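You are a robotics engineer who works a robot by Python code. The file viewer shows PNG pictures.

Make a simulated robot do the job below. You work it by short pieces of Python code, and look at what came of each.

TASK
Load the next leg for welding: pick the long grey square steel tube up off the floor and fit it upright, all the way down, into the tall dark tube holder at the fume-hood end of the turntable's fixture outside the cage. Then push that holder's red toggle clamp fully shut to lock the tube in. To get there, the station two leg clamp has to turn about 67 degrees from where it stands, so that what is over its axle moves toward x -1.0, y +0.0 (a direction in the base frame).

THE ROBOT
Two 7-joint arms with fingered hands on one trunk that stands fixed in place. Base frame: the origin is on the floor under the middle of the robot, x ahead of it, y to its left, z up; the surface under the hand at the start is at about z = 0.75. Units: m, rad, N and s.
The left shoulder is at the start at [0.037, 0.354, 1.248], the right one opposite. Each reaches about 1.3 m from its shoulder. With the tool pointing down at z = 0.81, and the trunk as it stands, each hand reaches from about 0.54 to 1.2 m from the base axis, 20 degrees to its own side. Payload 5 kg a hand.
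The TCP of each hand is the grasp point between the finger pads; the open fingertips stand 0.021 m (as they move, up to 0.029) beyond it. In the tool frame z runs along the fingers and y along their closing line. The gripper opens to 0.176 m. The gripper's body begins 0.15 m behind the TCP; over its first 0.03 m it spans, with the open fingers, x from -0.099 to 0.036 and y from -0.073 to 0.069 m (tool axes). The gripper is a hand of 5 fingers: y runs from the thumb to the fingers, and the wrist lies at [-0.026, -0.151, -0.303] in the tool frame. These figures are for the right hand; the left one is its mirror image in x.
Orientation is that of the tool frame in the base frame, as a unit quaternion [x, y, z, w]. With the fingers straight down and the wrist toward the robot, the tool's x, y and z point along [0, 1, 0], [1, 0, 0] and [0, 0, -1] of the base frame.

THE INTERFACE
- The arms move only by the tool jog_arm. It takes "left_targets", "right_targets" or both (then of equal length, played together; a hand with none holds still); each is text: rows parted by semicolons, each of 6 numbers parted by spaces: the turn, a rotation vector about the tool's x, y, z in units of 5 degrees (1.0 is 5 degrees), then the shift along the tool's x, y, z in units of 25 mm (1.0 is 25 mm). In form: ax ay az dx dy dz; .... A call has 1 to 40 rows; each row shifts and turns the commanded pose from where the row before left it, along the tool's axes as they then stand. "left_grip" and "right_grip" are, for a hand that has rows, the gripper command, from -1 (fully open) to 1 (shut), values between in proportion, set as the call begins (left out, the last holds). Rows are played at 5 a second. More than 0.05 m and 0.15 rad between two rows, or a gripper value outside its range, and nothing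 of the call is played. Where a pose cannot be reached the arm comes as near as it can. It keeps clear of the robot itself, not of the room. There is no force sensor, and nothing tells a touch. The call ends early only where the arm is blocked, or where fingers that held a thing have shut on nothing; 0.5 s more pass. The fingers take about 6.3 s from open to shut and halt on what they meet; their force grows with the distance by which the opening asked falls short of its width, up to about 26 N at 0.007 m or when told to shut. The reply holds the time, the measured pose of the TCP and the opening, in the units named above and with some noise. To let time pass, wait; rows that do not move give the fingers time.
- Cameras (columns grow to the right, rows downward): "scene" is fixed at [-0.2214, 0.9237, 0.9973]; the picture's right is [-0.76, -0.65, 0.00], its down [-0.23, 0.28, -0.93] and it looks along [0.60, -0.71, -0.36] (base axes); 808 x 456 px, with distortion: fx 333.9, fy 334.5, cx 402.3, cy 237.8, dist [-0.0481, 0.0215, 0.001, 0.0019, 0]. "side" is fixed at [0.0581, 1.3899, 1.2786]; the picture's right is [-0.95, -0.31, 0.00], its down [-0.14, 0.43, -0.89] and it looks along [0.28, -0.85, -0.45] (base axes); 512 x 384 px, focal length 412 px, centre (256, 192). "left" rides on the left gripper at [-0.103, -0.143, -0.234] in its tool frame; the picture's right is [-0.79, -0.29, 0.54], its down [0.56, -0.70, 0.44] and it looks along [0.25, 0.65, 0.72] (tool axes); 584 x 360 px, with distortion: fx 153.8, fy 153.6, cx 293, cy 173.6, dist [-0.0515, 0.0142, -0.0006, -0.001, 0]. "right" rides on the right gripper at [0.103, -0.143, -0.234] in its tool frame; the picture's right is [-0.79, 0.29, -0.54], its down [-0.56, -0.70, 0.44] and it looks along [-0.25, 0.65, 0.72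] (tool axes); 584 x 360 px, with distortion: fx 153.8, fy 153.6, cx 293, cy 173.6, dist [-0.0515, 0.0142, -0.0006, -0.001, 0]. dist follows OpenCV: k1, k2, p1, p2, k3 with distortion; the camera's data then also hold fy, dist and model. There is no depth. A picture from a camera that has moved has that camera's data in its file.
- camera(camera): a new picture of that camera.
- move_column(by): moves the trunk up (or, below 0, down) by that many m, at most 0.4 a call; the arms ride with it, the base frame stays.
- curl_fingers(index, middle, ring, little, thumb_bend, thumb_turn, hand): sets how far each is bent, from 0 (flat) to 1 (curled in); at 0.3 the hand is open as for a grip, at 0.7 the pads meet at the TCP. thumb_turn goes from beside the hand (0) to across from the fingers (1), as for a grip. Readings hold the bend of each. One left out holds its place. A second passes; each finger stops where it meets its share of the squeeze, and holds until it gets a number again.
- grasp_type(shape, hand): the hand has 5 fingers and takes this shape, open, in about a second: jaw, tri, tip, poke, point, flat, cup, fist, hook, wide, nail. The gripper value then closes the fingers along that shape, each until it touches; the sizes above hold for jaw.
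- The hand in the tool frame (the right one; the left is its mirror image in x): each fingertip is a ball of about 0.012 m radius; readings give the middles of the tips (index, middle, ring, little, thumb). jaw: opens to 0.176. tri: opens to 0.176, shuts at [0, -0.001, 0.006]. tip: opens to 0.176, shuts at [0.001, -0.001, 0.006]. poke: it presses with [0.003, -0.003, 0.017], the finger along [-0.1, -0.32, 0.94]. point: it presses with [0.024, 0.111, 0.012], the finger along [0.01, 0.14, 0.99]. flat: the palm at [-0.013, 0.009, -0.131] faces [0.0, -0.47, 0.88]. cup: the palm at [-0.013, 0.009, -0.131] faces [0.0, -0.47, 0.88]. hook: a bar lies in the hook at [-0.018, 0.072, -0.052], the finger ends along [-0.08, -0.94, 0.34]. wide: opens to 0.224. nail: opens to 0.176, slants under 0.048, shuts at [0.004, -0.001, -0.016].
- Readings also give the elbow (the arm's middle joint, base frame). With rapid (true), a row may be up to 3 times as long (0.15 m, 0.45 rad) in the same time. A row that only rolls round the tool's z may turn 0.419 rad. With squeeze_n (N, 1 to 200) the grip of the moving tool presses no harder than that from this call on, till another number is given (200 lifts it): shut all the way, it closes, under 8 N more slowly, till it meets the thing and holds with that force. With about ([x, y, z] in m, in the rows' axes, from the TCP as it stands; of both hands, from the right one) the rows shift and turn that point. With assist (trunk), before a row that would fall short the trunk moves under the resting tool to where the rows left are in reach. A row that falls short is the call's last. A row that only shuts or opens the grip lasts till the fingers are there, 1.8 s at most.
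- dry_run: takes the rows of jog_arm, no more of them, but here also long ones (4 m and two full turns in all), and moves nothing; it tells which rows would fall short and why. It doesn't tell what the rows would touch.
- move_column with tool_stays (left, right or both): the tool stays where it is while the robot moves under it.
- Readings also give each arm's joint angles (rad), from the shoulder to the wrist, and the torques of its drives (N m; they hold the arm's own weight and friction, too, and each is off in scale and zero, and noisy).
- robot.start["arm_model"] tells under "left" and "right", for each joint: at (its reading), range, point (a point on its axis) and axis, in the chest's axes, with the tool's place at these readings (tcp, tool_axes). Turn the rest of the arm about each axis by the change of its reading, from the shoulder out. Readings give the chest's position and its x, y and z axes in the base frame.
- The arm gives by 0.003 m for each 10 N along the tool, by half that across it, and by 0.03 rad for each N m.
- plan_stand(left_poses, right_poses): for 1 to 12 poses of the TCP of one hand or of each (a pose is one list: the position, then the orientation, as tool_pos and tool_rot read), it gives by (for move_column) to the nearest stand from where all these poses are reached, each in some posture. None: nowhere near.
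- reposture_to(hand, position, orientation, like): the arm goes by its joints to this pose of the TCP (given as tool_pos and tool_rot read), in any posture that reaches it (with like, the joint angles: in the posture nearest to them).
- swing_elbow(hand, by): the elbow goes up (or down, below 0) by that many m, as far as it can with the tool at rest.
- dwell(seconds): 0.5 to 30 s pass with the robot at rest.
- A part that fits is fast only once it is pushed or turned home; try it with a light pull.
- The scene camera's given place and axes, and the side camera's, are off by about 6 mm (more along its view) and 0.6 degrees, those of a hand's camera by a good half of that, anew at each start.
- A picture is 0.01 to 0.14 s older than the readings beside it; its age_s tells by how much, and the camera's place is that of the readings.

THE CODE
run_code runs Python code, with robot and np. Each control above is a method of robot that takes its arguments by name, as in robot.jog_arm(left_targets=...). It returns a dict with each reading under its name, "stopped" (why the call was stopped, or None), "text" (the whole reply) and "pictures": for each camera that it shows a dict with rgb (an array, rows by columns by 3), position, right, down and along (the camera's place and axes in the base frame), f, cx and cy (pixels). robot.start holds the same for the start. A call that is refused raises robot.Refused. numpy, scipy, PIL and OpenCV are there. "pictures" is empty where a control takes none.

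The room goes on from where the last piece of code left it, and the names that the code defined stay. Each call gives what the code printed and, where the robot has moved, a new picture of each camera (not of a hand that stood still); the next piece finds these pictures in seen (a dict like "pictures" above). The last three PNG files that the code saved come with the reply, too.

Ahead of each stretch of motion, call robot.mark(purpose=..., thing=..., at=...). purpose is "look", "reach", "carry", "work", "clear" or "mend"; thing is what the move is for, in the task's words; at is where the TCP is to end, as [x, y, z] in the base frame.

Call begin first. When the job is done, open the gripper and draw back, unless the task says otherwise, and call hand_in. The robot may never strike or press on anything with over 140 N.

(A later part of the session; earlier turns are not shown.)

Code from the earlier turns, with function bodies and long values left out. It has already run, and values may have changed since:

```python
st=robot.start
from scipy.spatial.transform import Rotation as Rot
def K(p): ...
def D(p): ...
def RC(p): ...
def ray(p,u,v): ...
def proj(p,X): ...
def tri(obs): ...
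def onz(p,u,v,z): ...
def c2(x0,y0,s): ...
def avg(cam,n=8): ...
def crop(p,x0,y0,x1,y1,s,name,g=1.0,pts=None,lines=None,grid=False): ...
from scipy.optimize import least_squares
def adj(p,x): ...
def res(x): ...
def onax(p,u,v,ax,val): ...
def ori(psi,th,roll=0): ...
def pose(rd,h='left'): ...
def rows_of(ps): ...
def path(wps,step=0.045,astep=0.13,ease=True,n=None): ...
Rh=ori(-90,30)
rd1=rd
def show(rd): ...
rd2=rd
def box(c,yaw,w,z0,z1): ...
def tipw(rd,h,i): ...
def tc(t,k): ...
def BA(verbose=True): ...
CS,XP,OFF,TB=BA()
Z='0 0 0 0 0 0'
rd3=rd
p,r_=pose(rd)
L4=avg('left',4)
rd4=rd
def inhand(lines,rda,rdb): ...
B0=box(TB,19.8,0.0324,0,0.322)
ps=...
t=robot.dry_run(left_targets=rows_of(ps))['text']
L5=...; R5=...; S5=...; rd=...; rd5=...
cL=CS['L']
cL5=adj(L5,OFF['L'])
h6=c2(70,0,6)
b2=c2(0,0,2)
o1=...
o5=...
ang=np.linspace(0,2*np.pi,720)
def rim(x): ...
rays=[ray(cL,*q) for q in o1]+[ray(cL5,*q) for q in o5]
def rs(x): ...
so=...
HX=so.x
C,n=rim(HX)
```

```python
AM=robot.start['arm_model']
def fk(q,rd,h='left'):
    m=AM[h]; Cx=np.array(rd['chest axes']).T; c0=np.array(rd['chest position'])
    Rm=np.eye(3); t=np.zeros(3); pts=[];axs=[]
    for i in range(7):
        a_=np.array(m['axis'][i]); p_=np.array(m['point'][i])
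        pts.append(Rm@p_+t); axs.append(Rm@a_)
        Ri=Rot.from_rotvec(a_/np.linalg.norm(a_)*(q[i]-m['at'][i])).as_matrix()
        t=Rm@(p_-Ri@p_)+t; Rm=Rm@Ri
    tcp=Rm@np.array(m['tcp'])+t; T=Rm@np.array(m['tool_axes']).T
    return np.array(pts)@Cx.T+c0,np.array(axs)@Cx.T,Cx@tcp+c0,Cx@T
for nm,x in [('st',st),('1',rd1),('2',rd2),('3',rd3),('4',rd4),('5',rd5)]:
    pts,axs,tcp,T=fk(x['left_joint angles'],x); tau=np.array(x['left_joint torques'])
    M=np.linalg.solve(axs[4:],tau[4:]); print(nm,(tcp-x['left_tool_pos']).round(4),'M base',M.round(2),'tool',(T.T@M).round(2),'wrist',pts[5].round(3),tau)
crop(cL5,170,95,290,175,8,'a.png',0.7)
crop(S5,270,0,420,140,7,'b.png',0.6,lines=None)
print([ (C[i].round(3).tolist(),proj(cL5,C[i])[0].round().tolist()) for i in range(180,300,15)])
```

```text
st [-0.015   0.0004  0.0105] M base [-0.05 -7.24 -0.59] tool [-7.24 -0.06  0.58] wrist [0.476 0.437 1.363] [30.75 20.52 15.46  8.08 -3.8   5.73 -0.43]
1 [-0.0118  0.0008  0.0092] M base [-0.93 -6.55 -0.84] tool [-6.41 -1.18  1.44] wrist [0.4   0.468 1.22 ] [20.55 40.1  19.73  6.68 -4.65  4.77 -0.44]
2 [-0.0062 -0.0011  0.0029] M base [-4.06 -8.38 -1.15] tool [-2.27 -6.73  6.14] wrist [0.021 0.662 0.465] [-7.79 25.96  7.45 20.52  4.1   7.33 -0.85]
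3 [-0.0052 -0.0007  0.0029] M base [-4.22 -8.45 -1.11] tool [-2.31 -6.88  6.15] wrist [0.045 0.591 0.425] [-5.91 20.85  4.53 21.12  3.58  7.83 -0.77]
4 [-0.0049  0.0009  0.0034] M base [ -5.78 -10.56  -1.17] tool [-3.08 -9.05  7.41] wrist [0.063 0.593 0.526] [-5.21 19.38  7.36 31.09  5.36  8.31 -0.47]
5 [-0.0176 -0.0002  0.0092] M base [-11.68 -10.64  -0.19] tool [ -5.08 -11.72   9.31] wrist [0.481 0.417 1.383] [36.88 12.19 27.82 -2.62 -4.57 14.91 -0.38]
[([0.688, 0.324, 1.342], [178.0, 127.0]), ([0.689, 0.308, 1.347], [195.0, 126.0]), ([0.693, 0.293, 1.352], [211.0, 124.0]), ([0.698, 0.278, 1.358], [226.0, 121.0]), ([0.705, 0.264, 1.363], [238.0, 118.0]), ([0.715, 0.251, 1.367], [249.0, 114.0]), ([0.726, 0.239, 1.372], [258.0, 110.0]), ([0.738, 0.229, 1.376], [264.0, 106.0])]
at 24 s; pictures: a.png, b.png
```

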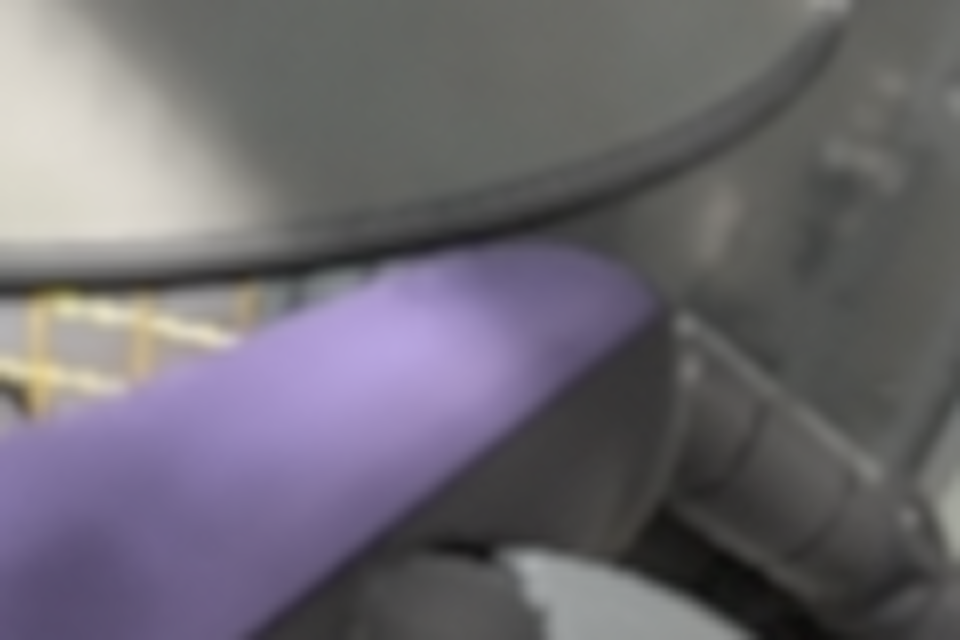

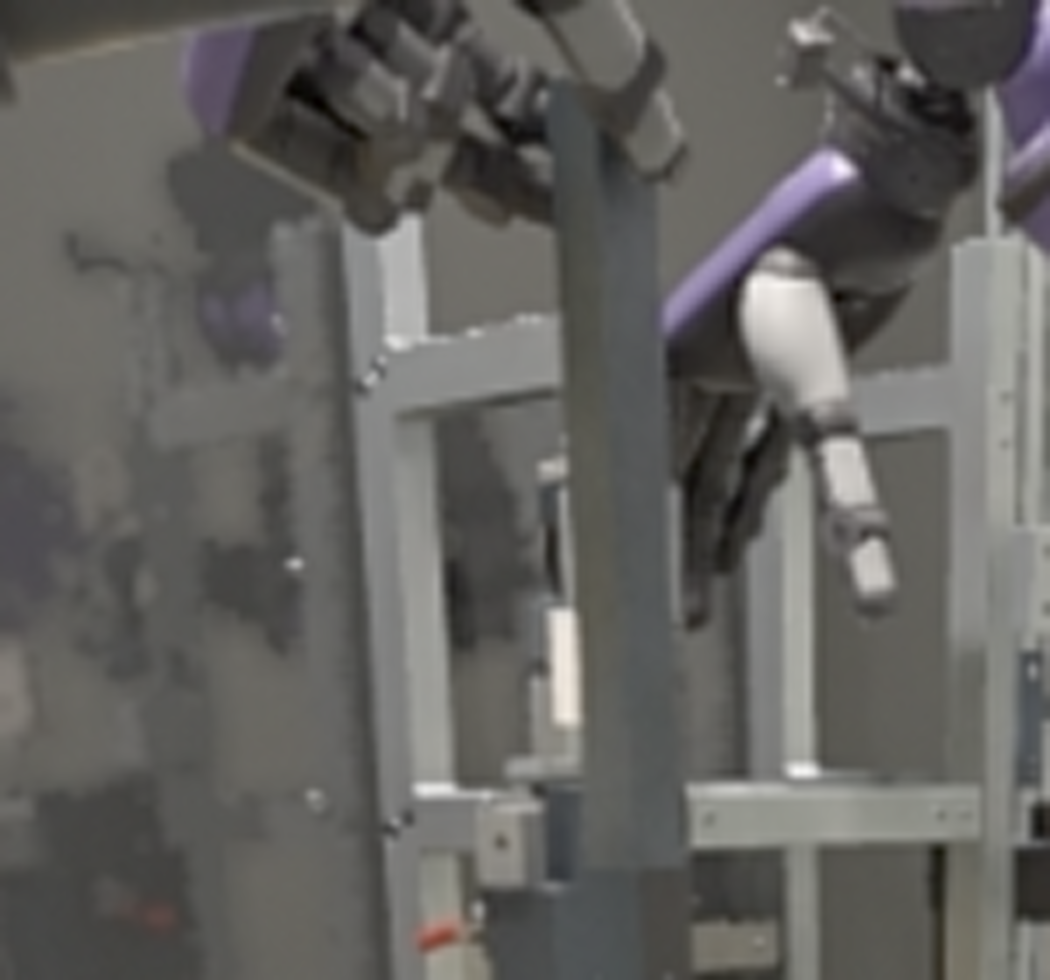

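```python
from scipy.ndimage import map_coordinates, gaussian_filter
W,H=0.032,0.321
def tube_lines(x,w=W,h=H):
    Rt=Rot.from_rotvec(x[3:6]); q=[np.array([sx*w/2,sy*w/2,0]) for sx,sy in[(-1,-1),(1,-1),(1,1),(-1,1),(-1,-1)]]
    f=lambda P_:Rt.apply(P_)+x[:3]
    return [f(np.array(q)),f(np.array(q)+[0,0,h])]+[f(np.linspace(v,v+[0,0,h],12)) for v in q[:4]]
def tpt(x,k): return Rot.from_rotvec(x[3:6]).apply([k[0]*W/2,k[1]*W/2,k[2]*H])+x[:3]
def edge_res(cam,A_,B_,uv):
    o,d=ray(cam,*uv); nrm=np.cross(A_-o,B_-o); nrm/=np.linalg.norm(nrm); return d@nrm*cam['f']/ (d@cam['along'])
def fit_tube(x0,pts,edges,prior=None):
    def rs(x):
        o=[]
        for cam,k,uv in pts: o+=list((proj(cam,tpt(x,k))[0]-uv)/0.4)
        for cam,k,uv in edges: o.append(edge_res(cam,tpt(x,(*k,0)),tpt(x,(*k,1)),uv)/0.3)
        if prior is not None: o+=list((x-x0)/prior)
        return np.array(o)
    so=least_squares(rs,x0,x_scale=0.01,loss='soft_l1',f_scale=2); return so.x,so.fun
l6=c2(220,130,6); s7=c2(270,0,7); cS5=adj(S5,OFF['S'])
pts=[(cL5,(1,1,0),l6(176,769)),(cL5,(-1,1,0),l6(181,826)),(cL5,(-1,-1,0),l6(243,814)),(cL5,(1,1,1),l6(443,362)),(cL5,(1,-1,1),l6(534,367)),(cL5,(-1,-1,1),l6(571,454)),(cL5,(-1,1,1),l6(475,453))]
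ed=[(cS5,(1,1),s7(553,130)),(cS5,(1,1),s7(585,760)),(cS5,(-1,1),s7(600,200)),(cS5,(-1,1),s7(624,850)),(cS5,(-1,-1),s7(659,220)),(cS5,(-1,-1),s7(686,830))]
x5,f=fit_tube(np.array([0.65,0.14,0.957,0,0,0]),pts,ed); print(x5[:3].round(4),np.degrees(x5[3:]).round(2),f.round(1))
p5,r5=pose(rd5); TinH=(r5.inv().apply(x5[:3]-p5), r5.inv()*Rot.from_rotvec(x5[3:]))
# clearance model
def hood_dist(Pw):
    C,n=rim(HX); d=Pw-HX[:3]; h=d@n; r=np.linalg.norm(d-np.outer(h,n),axis=1)
    prof=np.array([[0,-.006],[.134,-.006],[.134,.006],[.07,.065],[.07,.5],[0,.5]]); Q=np.c_[r,h]; best=np.full(len(Q),9.)
    for a_,b_ in zip(prof[:-1],prof[1:]):
        t=np.clip((Q-a_)@(b_-a_)/((b_-a_)@(b_-a_)),0,1); best=np.minimum(best,np.linalg.norm(Q-a_-np.outer(t,b_-a_),axis=1))
    ins=(h>-.006)&(r<np.interp(h,[.006,.065],[.134,.07])); return np.where(ins,-best,best)
yz=[(0.072,-0.10),(0.069,-0.15),(0.02,-0.19),(-0.03,-0.226),(-0.06,-0.226),(-0.091,-0.2),(-0.073,-0.15),(-0.02,-0.1),(0.0,-0.05),(0.04,-0.05)]
HAND=np.array([(x,y,z) for x in np.linspace(-0.042,0.101,6) for y,z in yz])
def hand_clear(p,r):
    a_=hood_dist(p+r.apply(HAND)).min()
    wr=np.array([0.026,-0.151,-0.303]); ax=np.array([0,0.6,0.8])
    b_=(hood_dist(p+r.apply(wr+np.outer(np.linspace(0,0.14,6),ax)))-0.06).min()
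    c_=(hood_dist(p+r.apply([[-0.103,-0.143,-0.234]]))-0.025).min()
    return np.round([a_,b_,c_],3)
print('now',hand_clear(p5,r5))
for th in (30,60,70,75,80,85,90):
    print(th,np.min([hand_clear(np.array([0.8345,0.028,z]),ori(-90,th)) for z in np.arange(1.08,1.42,0.01)],0))
```

```text
[0.6567 0.131  0.9554] [-0.8  -0.46 -1.31] [ 0.4 -3.2  0.6  1.5  1.3  2.3  0.9 -0.1 -0.1  0.9 -0.6  0.3  0.5 -0.4
  1.3  2.6 -0.7 -1.9  0.7  3.7]
now [-0.001  0.038  0.177]
30 [-0.029 -0.071  0.035]
60 [-0.013 -0.016  0.141]
70 [-0.002  0.018  0.183]
75 [0.013 0.036 0.203]
80 [0.03  0.054 0.224]
85 [0.049 0.07  0.244]
90 [0.068 0.086 0.264]
at 24 s; pictures: none, as the robot has not moved
```

```python
def hand_for(bottom,yaw,TinH,tilt=(0,0)):
    Rt=Rot.from_rotvec(np.radians([tilt[0],tilt[1],0]))*Rot.from_euler('z',yaw,degrees=True); r=Rt*TinH[1].inv(); return np.array(bottom,float)-r.apply(TinH[0]),r
tg=hand_for([0.50,0.27,0.02],10,TinH); print(tg[0])
robot.mark(purpose='mend',thing='long grey square steel tube',at=(tg[0]-[0,0,0.02]).tolist())
ps=path([(p5,r5),(p5+[-0.03,0.0,-0.06],r5),(tg[0]+[0,0,0.15],tg[1]),tg],step=0.04)
t=robot.dry_run(left_targets=rows_of(ps+[(tg[0]-[0,0,0.03],tg[1])]))['text']; print(len(ps),t)
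if t.startswith('every row'):
    rd=robot.jog_arm(left_targets=rows_of(ps)); show(rd)
def snap(n=4,cams=('left','scene','side')):
    return {c:adj(avg(c,n),OFF[{'left':'L','scene':'S','side':'D','right':'R'}[c]]) for c in cams}
def tube_from(rd,TinH):
    p,r=pose(rd); return np.r_[p+r.apply(TinH[0]),(r*TinH[1]).as_rotvec()]
def crop_at(cam,X,hw,hh,s,name,g=0.6,**k):
    u,v=proj(cam,X)[0]; Hh,Ww=cam['rgb'].shape[:2]
    x0=int(np.clip(u-hw,0,Ww-2*hw)); y0=int(np.clip(v-hh,0,Hh-2*hh)); crop(cam,x0,y0,x0+2*hw,y0+2*hh,s,name,g,**k); print(name,(x0,y0,s)); return c2(x0,y0,s)
V6=snap(); rd6=rd; x6=tube_from(rd,TinH); print(x6[:3],np.degrees(x6[3:]))
crop(V6['left'],220,130,380,290,6,'a.png',0.7,lines=tube_lines(x6))
fs=crop_at(V6['scene'],x6[:3]+[0,0,.16],45,55,8,'b.png',lines=tube_lines(x6))
fd=crop_at(V6['side'],x6[:3]+[0,0,.16],45,55,8,'c.png',lines=tube_lines(x6))
```

```text
[0.49727659 0.27448892 0.31802287]
28 every row is in reach
left fingertips at the last pose, as now bent (base frame): [[0.523, 0.289, 0.298], [0.521, 0.305, 0.274], [0.466, 0.415, 0.31], [0.46, 0.432, 0.297], [0.468, 0.288, 0.287]]
t 30.2 stopped None pos [0.4951 0.2939 0.3197] psi -78.47 th 30.77 yz -0.58 w 0.028
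   left_fingertips [[-0.0154, 0.025, 0.0073], [0.0155, 0.0256, 0.0071], [0.0444, -0.0075, -0.1146], [0.0647, -0.0086, -0.1239], [0.0003, -0.0296, 0.0054]]
   left_bend [0.64, 0.64, 1.0, 1.0, 0.63, 1.0]
   left_joint angles [-0.045, 0.606, -0.7, 1.143, 0.019, 0.482, 1.616]
   left_joint torques [13.98, 26.48, 10.18, 26.82, 1.59, 13.03, -0.38]
   left_elbow [0.017, 0.6207, 0.8246]
   right_tool_pos [0.8951, -0.1914, 1.0966]
   chest position [0.0353, -0.0001, 1.2494]
[0.49558254 0.29579426 0.02163729] [1.26246088 0.32160839 9.79858853]
b.png (320, 302, 8)
c.png (192, 256, 8)
at 30 s; pictures: scene, left, side, a.png, b.png, c.png
```

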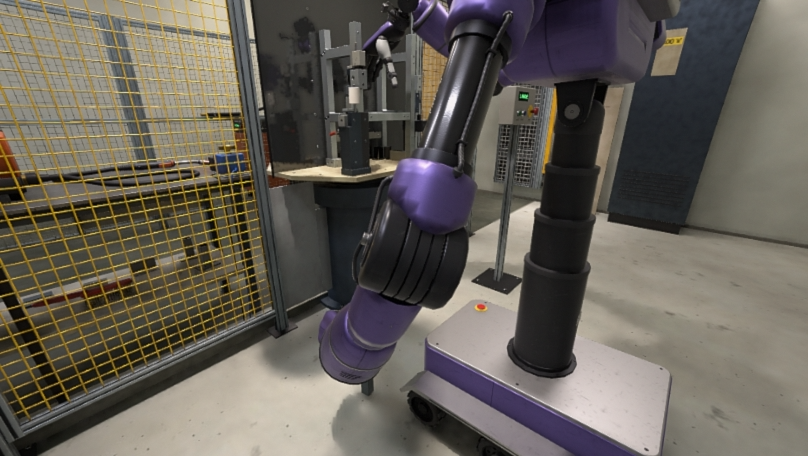

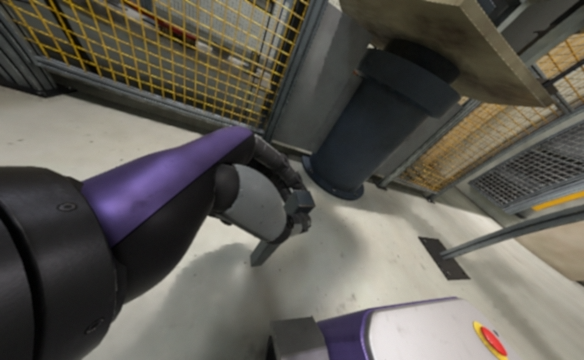

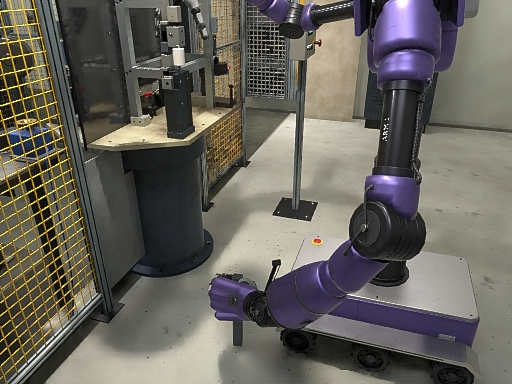

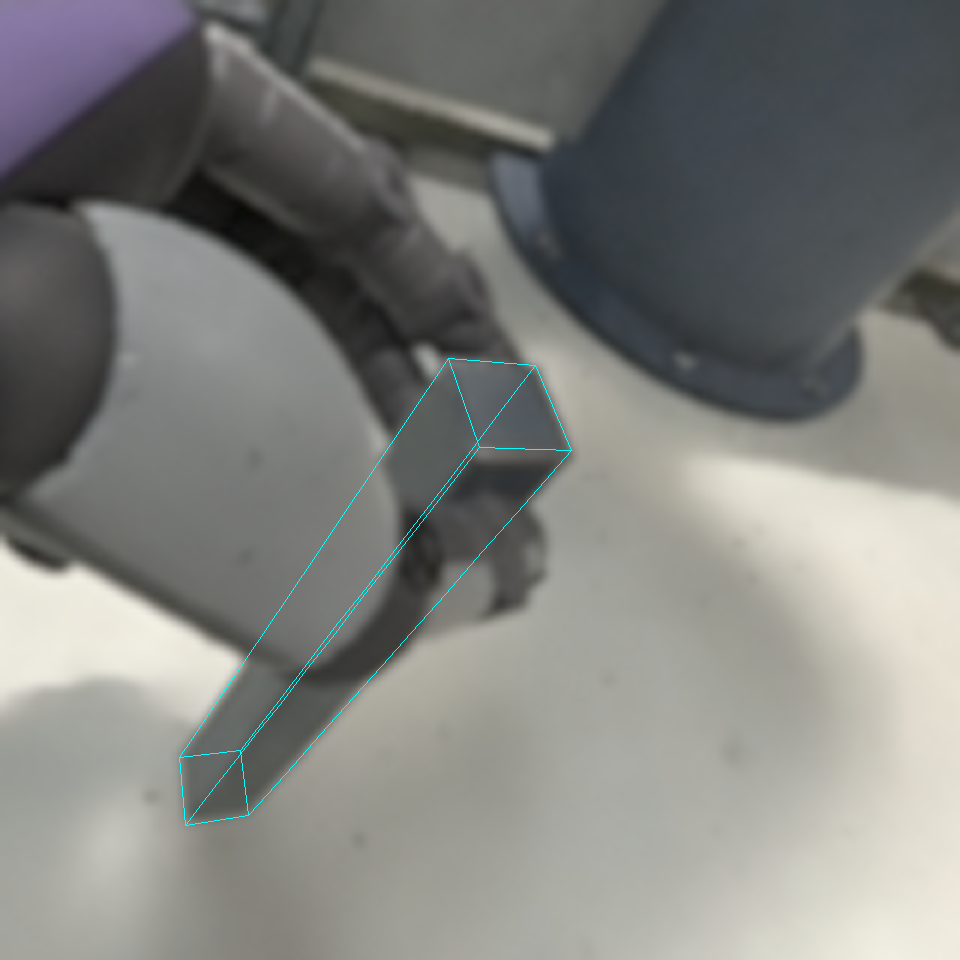

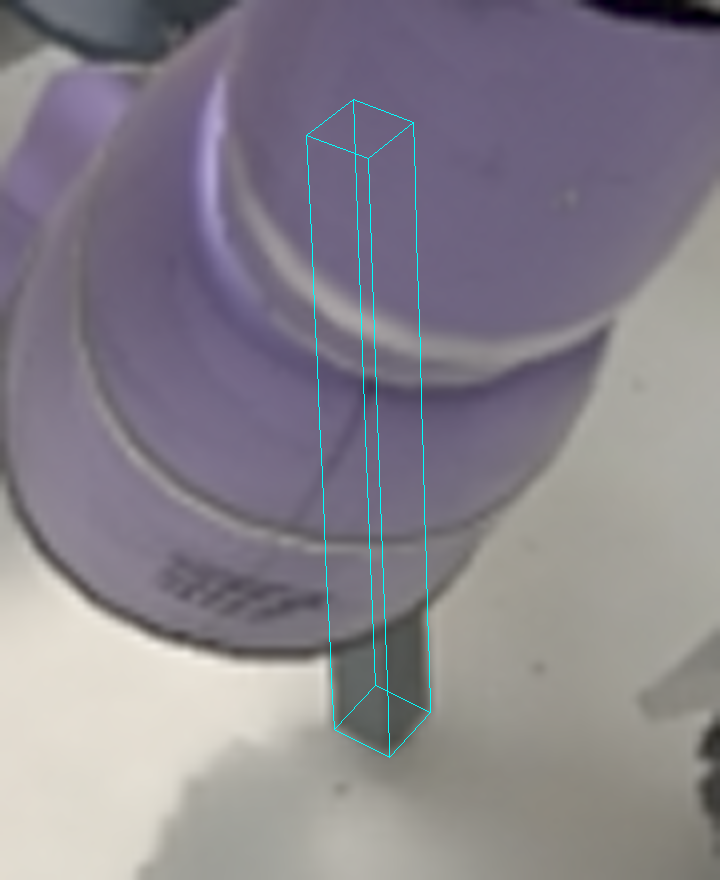

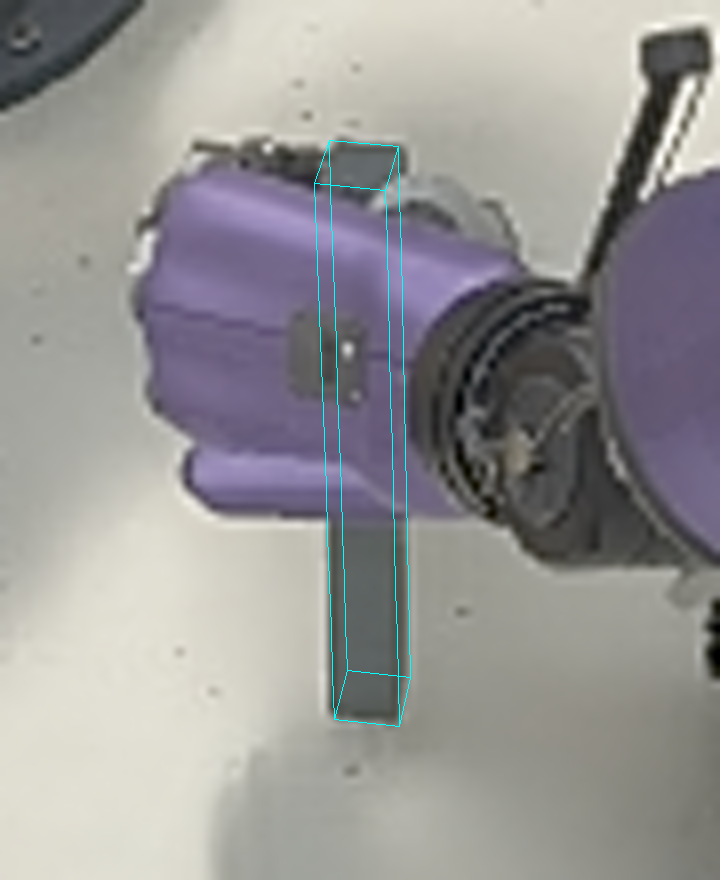

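```python
cl,cs_,cd=V6['left'],V6['scene'],V6['side']
pts=[(cl,(1,1,0),l6(179,765)),(cl,(-1,1,0),l6(184,828)),(cl,(-1,-1,0),l6(246,816)),(cl,(1,1,1),l6(445,370)),(cl,(1,-1,1),l6(533,374)),(cl,(-1,-1,1),l6(571,460)),(cl,(-1,1,1),l6(475,461)),
(cs_,(1,1,0),fs(333,728)),(cs_,(-1,1,0),fs(386,756)),(cs_,(-1,-1,0),fs(426,712)),(cd,(1,1,0),fd(328,717)),(cd,(-1,1,0),fd(398,725)),(cd,(-1,-1,1),fd(404,146))]
ed=[(cd,(1,1),fd(328,540)),(cd,(-1,-1),fd(408,540)),(cd,(-1,-1),fd(408,670))]
x6,f=fit_tube(x6,pts,ed); print(x6[:3].round(4),np.degrees(x6[3:]).round(2),f.round(1))
def setT(x,rd):
    p,r=pose(rd); return (r.inv().apply(x[:3]-p), r.inv()*Rot.from_rotvec(x[3:]))
TinH=setT(x6,rd6)
print([Rot.from_rotvec(x6[3:]).inv().apply(tipw(rd6,'left',i)-x6[:3]).round(4) for i in (0,1,4)])
Rn=ori(-80,82); print(robot.dry_run(left_targets=rows_of([pose(rd),(np.array([0.497,0.29,0.295]),pose(rd)[1]),(np.array([0.497,0.29,0.295]),Rn),(np.array([0.6,0.12,0.9]),ori(-86,82)),(np.array([0.68,0.04,1.38]),ori(-90,82)),(np.array([0.835,0.03,1.40]),ori(-90,82)),(np.array([0.835,0.03,1.10]),ori(-90,82))]))['text'])
```

```text
[0.4959 0.2967 0.0221] [ 1.01 -0.54 10.82] [-0.6 -3.3  0.  -1.2  0.6 -0.9 -0.2 -0.9  0.2 -0.3 -0.3  0.3  0.7 -0.2
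 -0.2  0.5  0.9  0.7  0.8  0.   1.8  1.   0.2  0.7  0.7  1.2 -1.  -0.2
 -0.5]
[array([ 0.0274, -0.0114,  0.3068]), array([0.0272, 0.0042, 0.2801]), array([-0.0276, -0.0026,  0.2953])]
every row is in reach
left fingertips at the last pose, as now bent (base frame): [[0.856, 0.018, 1.098], [0.857, 0.048, 1.094], [0.823, 0.094, 1.21], [0.821, 0.116, 1.216], [0.801, 0.034, 1.098]]
at 30 s; pictures: scene, side
```

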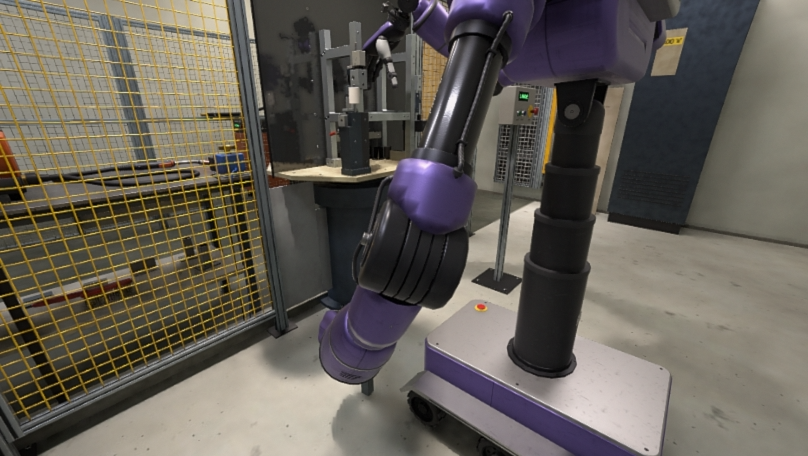

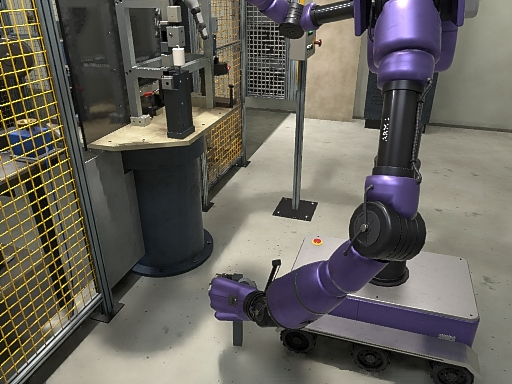

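```python
t1=hand_for([0.4935,0.292,0.008],10.8,TinH); t2=hand_for([0.4935,0.292,-0.002],10.8,TinH)
ps=path([pose(rd),t1],step=0.007,ease=False)+path([t1,t2],step=0.0035,ease=False)[1:]
rd=robot.jog_arm(left_targets=rows_of(ps)); show(rd); print(t2[0])
V7=snap(); rd7=rd; x7=tube_from(rd,TinH); print(x7[:3],np.degrees(x7[3:]))
crop(V7['left'],220,130,380,290,6,'a.png',0.7,lines=tube_lines(x7))
fd=crop_at(V7['side'],x7[:3]+[0,0,.16],45,55,8,'c.png',lines=tube_lines(x7))
```

```text
t 31.8 stopped None pos [0.4996 0.2978 0.2965] psi -78.52 th 29.76 yz -0.75 w 0.0288
   left_fingertips [[-0.0166, 0.025, 0.0069], [0.0155, 0.0256, 0.0071], [0.0444, -0.0075, -0.1146], [0.0647, -0.0086, -0.1239], [-0.0004, -0.0301, 0.0049]]
   left_bend [0.64, 0.64, 1.0, 1.0, 0.63, 1.0]
   left_joint angles [0.007, 0.564, -0.731, 1.009, 0.014, 0.567, 1.632]
   left_joint torques [10.46, 28.39, 7.77, 19.72, 1.04, 7.76, -0.91]
   left_elbow [0.0389, 0.603, 0.8116]
   right_tool_pos [0.8948, -0.1916, 1.0967]
   chest position [0.0349, -0.0003, 1.2495]
[0.49501095 0.29465897 0.29559192]
[ 0.50056407  0.29531404 -0.00109569] [-0.01172184 -0.47834913 10.78702557]
c.png (191, 260, 8)
at 32 s; pictures: scene, left, side, a.png, c.png
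```

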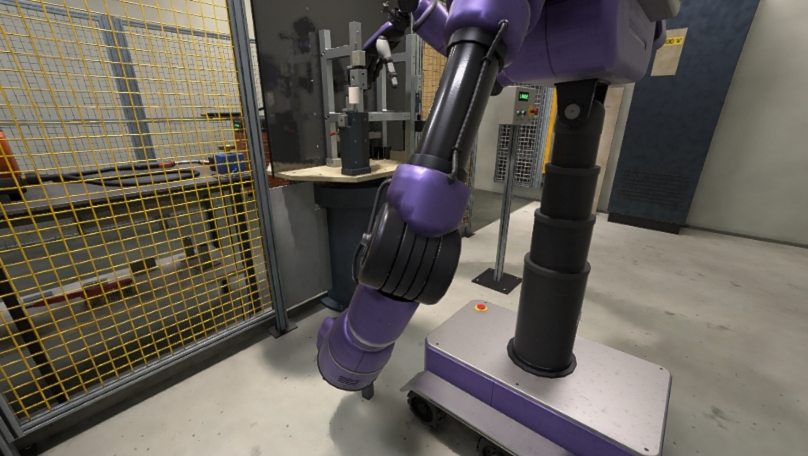

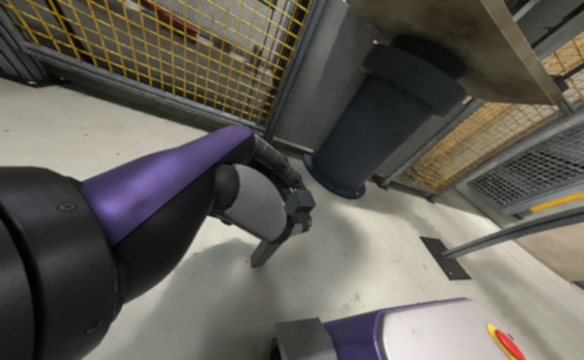

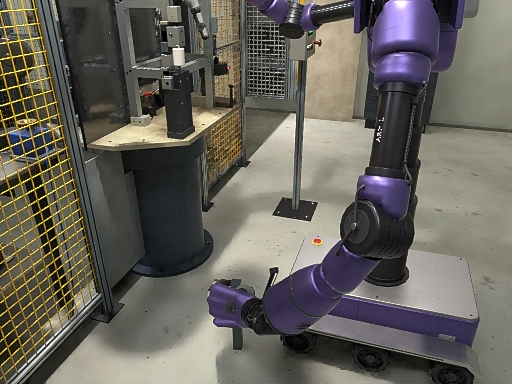

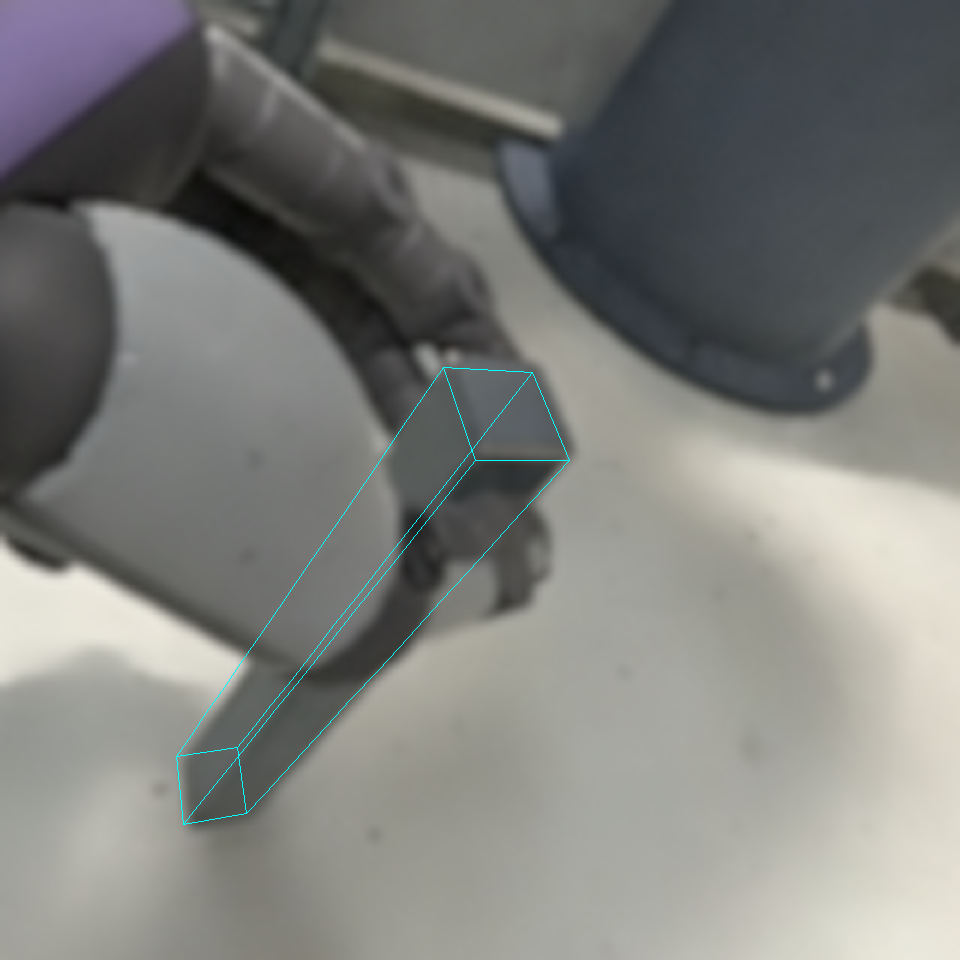

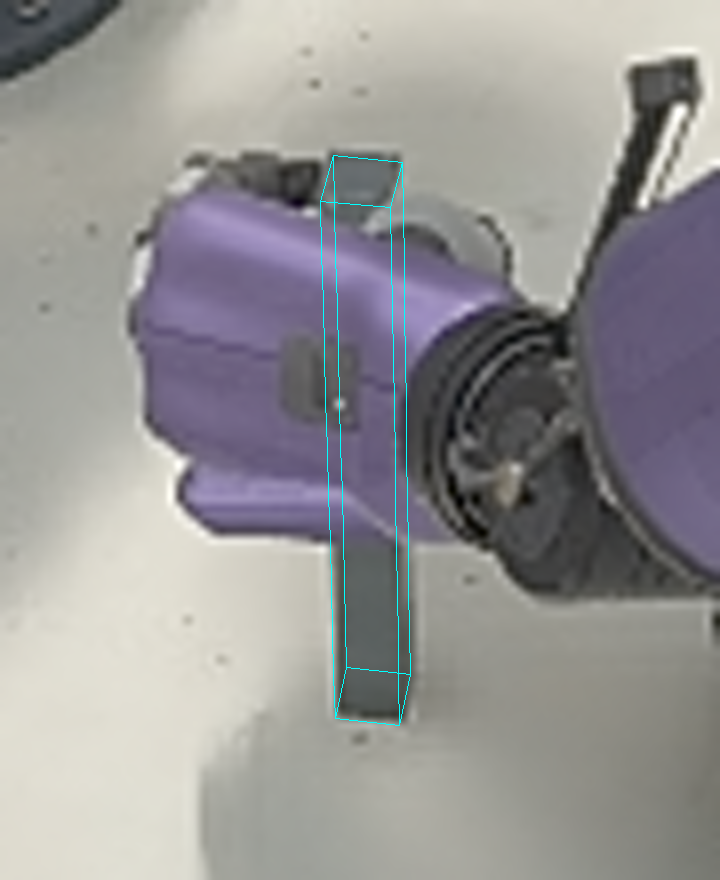

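```python
rd=robot.jog_arm(left_targets=Z,left_grip=0.35); show(rd)
rd=robot.grasp_type(shape='tip',hand='left'); show(rd)
V8=snap(); rd8=rd
x8=np.r_[0.5,0.295,0,0,0,np.radians(10.8)]
crop(V8['left'],220,130,380,290,6,'a.png',0.7,lines=tube_lines(x8))
crop(V8['left'],220,130,380,290,6,'b.png',0.7)
fd=crop_at(V8['side'],x7[:3]+[0,0,.16],45,55,8,'c.png')
```

```text
t 33.5 stopped None pos [0.4975 0.2988 0.2943] psi -78.58 th 29.51 yz -1.21 w 0.0574
   left_fingertips [[-0.0152, 0.041, 0.0068], [0.0143, 0.0405, 0.0061], [0.0435, -0.011, -0.0974], [0.064, -0.0137, -0.1093], [0.0004, -0.0427, 0.0052]]
   left_bend [0.57, 0.57, 0.95, 0.96, 0.57, 1.0]
   left_joint angles [0.012, 0.562, -0.737, 0.998, 0.014, 0.572, 1.641]
   left_joint torques [11.94, 27.2, 7.89, 21.14, 1.09, 9.07, -0.8]
   left_elbow [0.041, 0.5982, 0.8134]
   right_tool_pos [0.8949, -0.1916, 1.0966]
   chest position [0.0351, -0.0003, 1.2494]
t 34.4 stopped None pos [0.4973 0.2991 0.2942] psi -78.62 th 29.61 yz -1.09 w 0.1696
   left_fingertips [[-0.0008, 0.0978, 0.0054], [0.016, -0.0063, -0.0752], [0.0433, -0.0121, -0.0976], [0.063, -0.0154, -0.1087], [0.0003, -0.1003, 0.004]]
   left_bend [0.3, 0.9, 0.95, 0.96, 0.32, 0.97]
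   left_joint angles [0.01, 0.562, -0.735, 1.0, 0.014, 0.572, 1.639]
   left_joint torques [12.86, 26.24, 8.2, 20.4, 1.03, 9.4, -0.7]
   left_elbow [0.0398, 0.5982, 0.8132]
   right_tool_pos [0.8949, -0.1916, 1.0966]
   chest position [0.0351, -0.0002, 1.2494]
c.png (191, 260, 8)
at 35 s; pictures: scene, left, side, a.png, b.png, c.png
```

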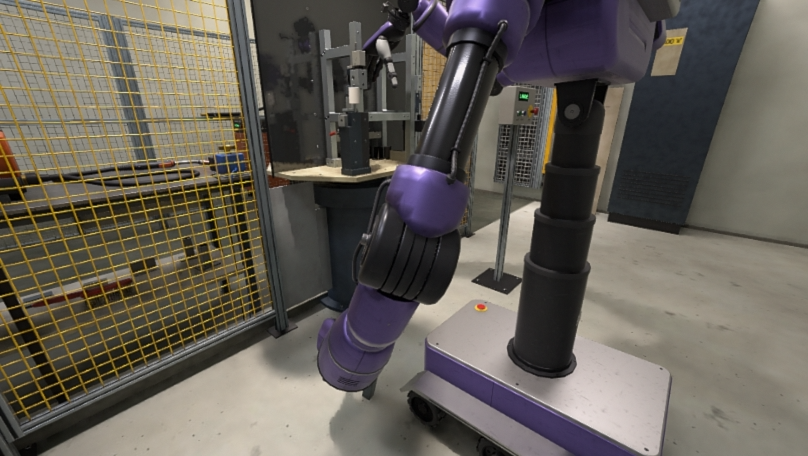

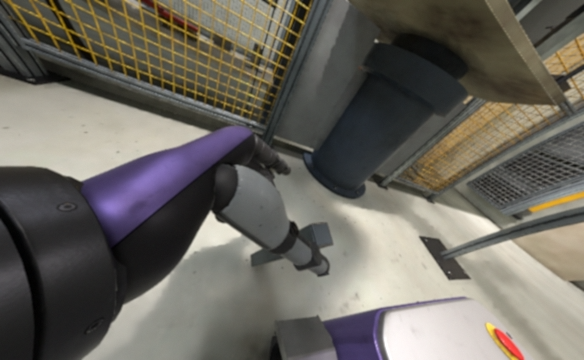

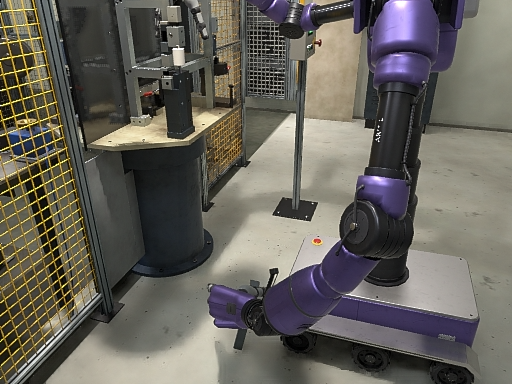

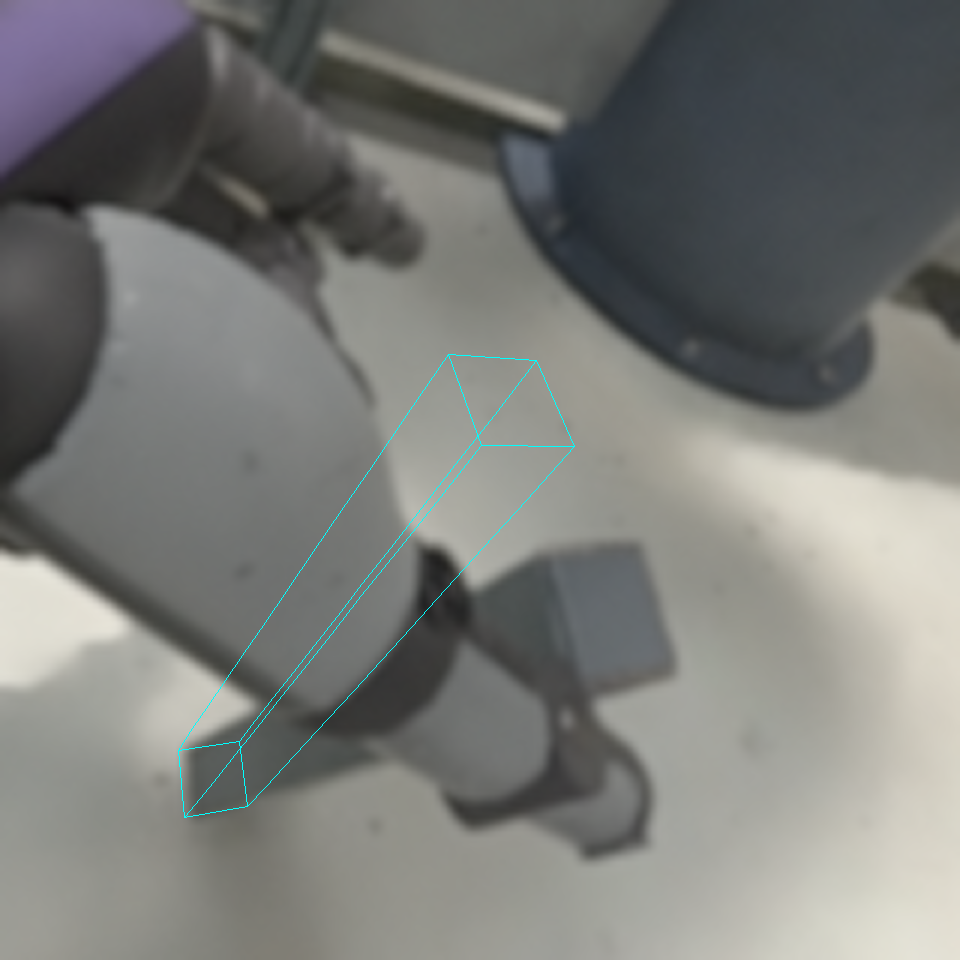

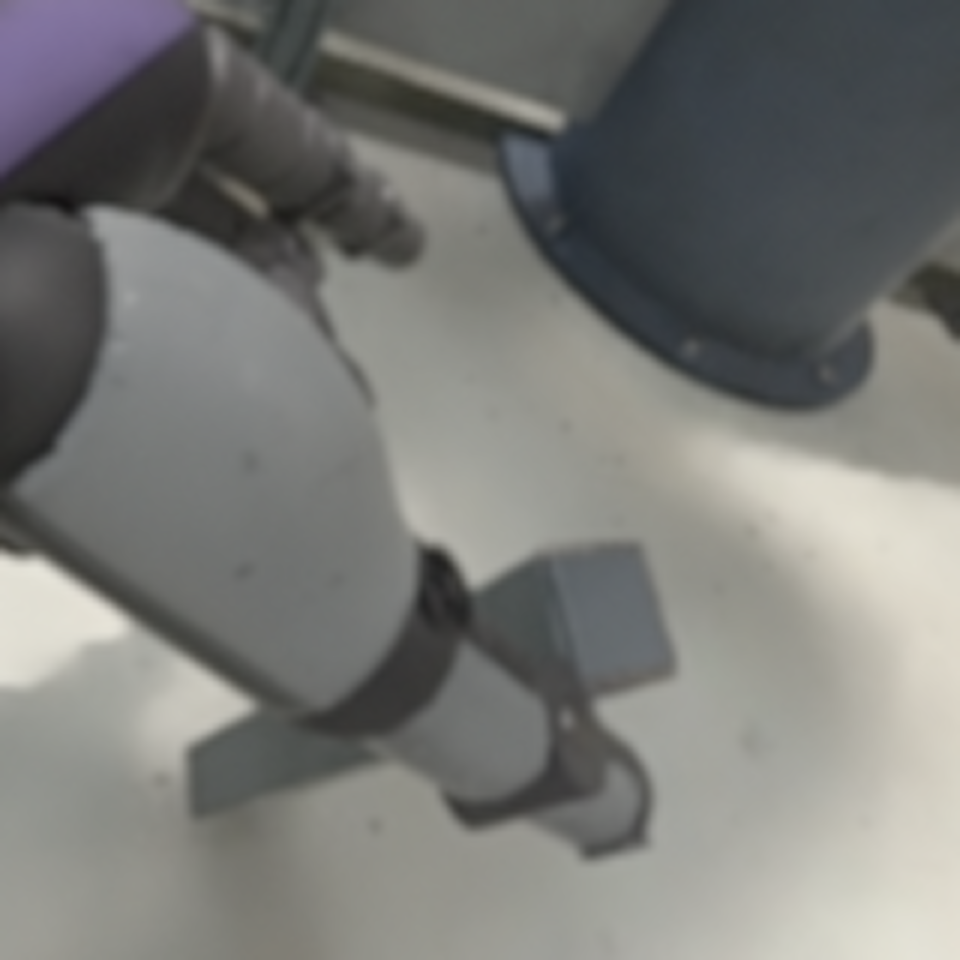

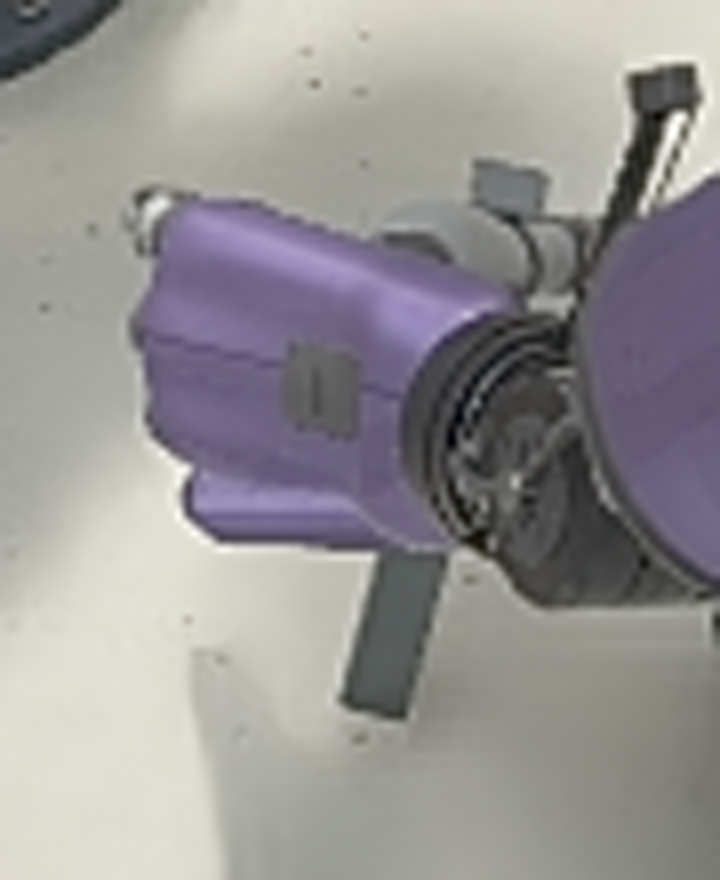

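```python
robot.mark(purpose='mend',thing='long grey square steel tube',at=pose(rd)[0].tolist())
rd=robot.jog_arm(left_targets='; '.join([Z]*16),left_grip=0.58); show(rd)
V9=snap(); rd9=rd
crop(V9['left'],220,130,380,290,6,'a.png',0.7,lines=tube_lines(x8))
fd=crop_at(V9['side'],x7[:3]+[0,0,.16],45,55,8,'c.png',lines=tube_lines(x8))
```

```text
t 40.5 stopped stopped in row 10 (left hand): the held thing left the tool; the commanded pose is now the measured one pos [0.4973 0.2987 0.2941] psi -78.61 th 29.39 yz -1.11 w 0.0381
   left_fingertips [[-0.0005, 0.0306, 0.0076], [0.0152, -0.0062, -0.0888], [0.044, -0.0096, -0.1022], [0.0641, -0.0126, -0.1126], [-0.0001, -0.0312, 0.0051]]
   left_bend [0.61, 0.95, 0.97, 0.98, 0.61, 1.0]
   left_joint angles [0.01, 0.562, -0.737, 0.998, 0.014, 0.574, 1.639]
   left_joint torques [12.35, 26.42, 7.78, 20.8, 1.26, 9.28, -0.85]
   left_elbow [0.0373, 0.5983, 0.8118]
   right_tool_pos [0.8949, -0.1916, 1.0967]
   chest position [0.0351, -0.0003, 1.2494]
c.png (191, 260, 8)
at 41 s; pictures: scene, left, side, a.png, c.png
```

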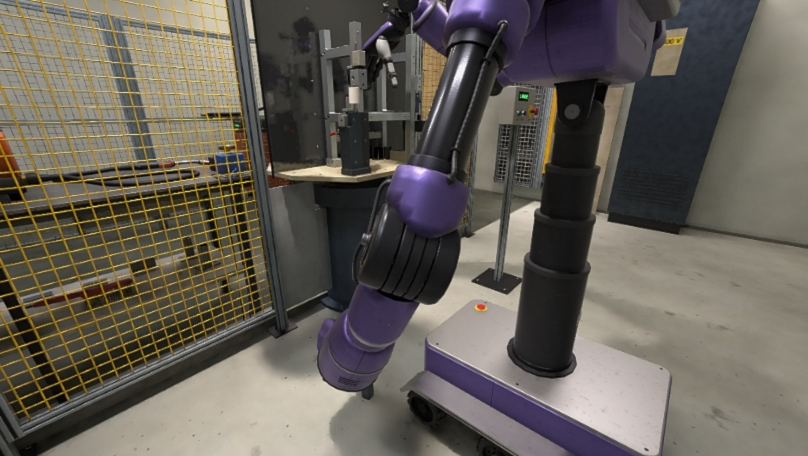

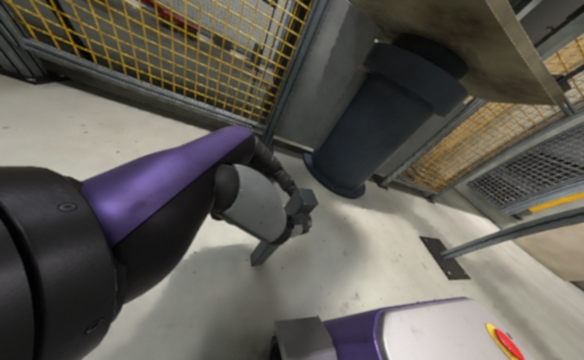

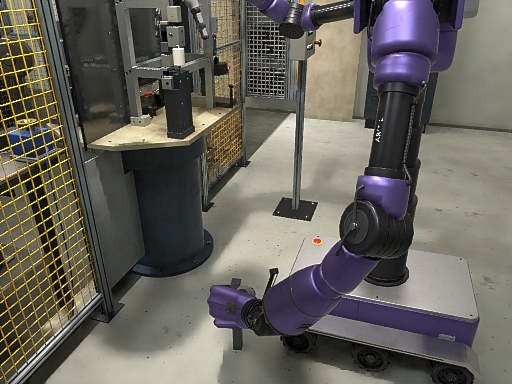

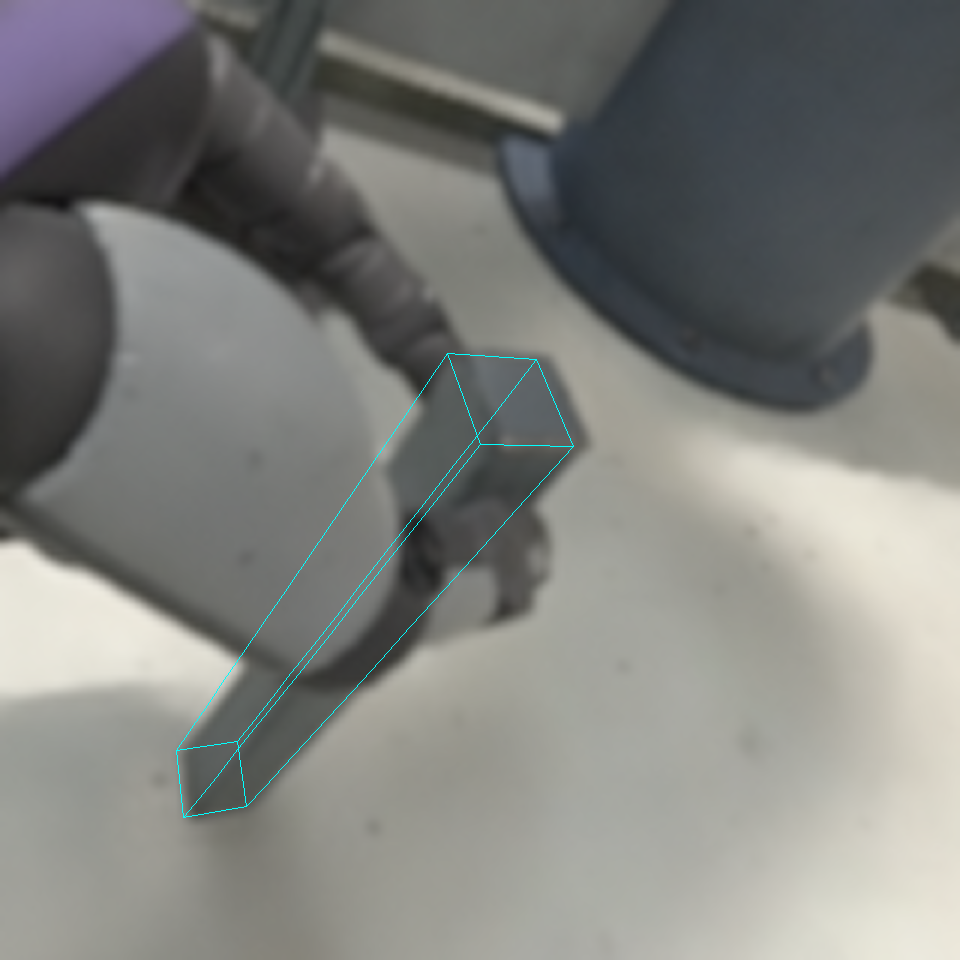

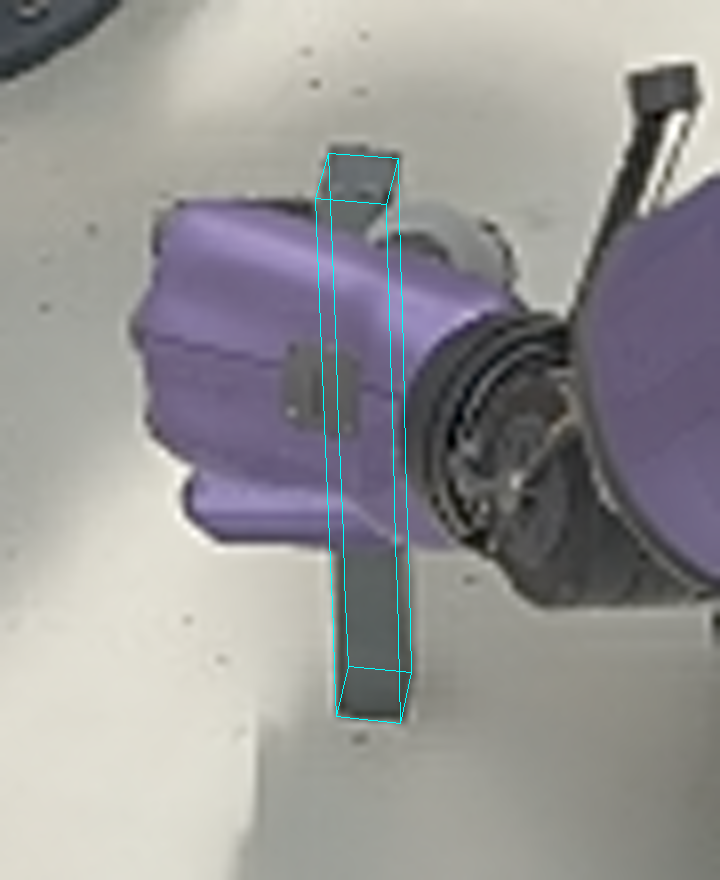

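```python
cl=V9['left']
a1=avg('left',2)['rgb']; print('still?',np.abs(a1-cl['rgb'])[180:215,290:322].mean())
pts=[(cl,(1,1,0),l6(184,752)),(cl,(-1,1,0),l6(189,820)),(cl,(-1,-1,0),l6(251,808)),(cl,(1,1,1),l6(464,352)),(cl,(1,-1,1),l6(551,356)),(cl,(-1,-1,1),l6(592,443)),(cl,(-1,1,1),l6(499,443))]
x9,f=fit_tube(x8,pts,[],prior=np.array([1,1,.001,.0001,.0001,1])); print(x9[:3].round(4),np.degrees(x9[3:]).round(2),f.round(1))
rd=robot.jog_arm(left_targets=Z,left_grip=0.25)
yaw=np.degrees(x9[5]); Rn=ori(-90+yaw,82); PIN=np.array([0,-0.001,0.006])
Gn=np.r_[x9[:2],0.292]-Rn.apply(PIN)
robot.mark(purpose='reach',thing='long grey square steel tube',at=Gn.tolist())
rd=robot.jog_arm(left_targets=rows_of(path([pose(rd),(Gn,Rn)],astep=0.09))); show(rd); print(Gn)
V10=snap(); rd10=rd
fl=crop_at(V10['left'],x9[:3]+[0,0,.2],60,50,8,'a.png',0.7,lines=tube_lines(x9))
fs=crop_at(V10['scene'],x9[:3]+[0,0,.2],45,60,8,'b.png',lines=tube_lines(x9))
fd=crop_at(V10['side'],x9[:3]+[0,0,.2],45,60,8,'c.png',lines=tube_lines(x9))
```

```text
still? 2.432142857142857
[0.4988 0.2917 0.0033] [ 0.    0.   11.38] [ 0.2 -0.5  1.2 -0.4  1.8 -0.4 -0.5 -0.  -0.2  0.7 -0.8  0.5 -0.5  0.4
 -0.  -0.   3.3  0.1  0.   0. ]
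t 44.4 stopped None pos [0.4997 0.2925 0.2986] psi -78.14 th 82.12 yz -0.25 w 0.0619
   left_fingertips [[-0.0015, 0.0445, 0.0071], [0.015, -0.0058, -0.0818], [0.0439, -0.0126, -0.0967], [0.0627, -0.0133, -0.1081], [0.0005, -0.0467, 0.0055]]
   left_bend [0.54, 0.93, 0.95, 0.96, 0.55, 1.0]
   left_joint angles [-0.077, 0.517, -0.693, 1.632, -0.319, -0.756, 1.306]
   left_joint torques [12.6, 13.44, 7.82, 30.12, -3.72, 3.31, -0.51]
   left_elbow [-0.0007, 0.5799, 0.8036]
   right_tool_pos [0.8949, -0.1918, 1.0964]
   chest position [0.0351, -0.0004, 1.2489]
[0.49962518 0.2927488  0.29794161]
a.png (253, 169, 8)
b.png (320, 291, 8)
c.png (191, 246, 8)
at 44 s; pictures: scene, left, side, a.png, b.png, c.png
```

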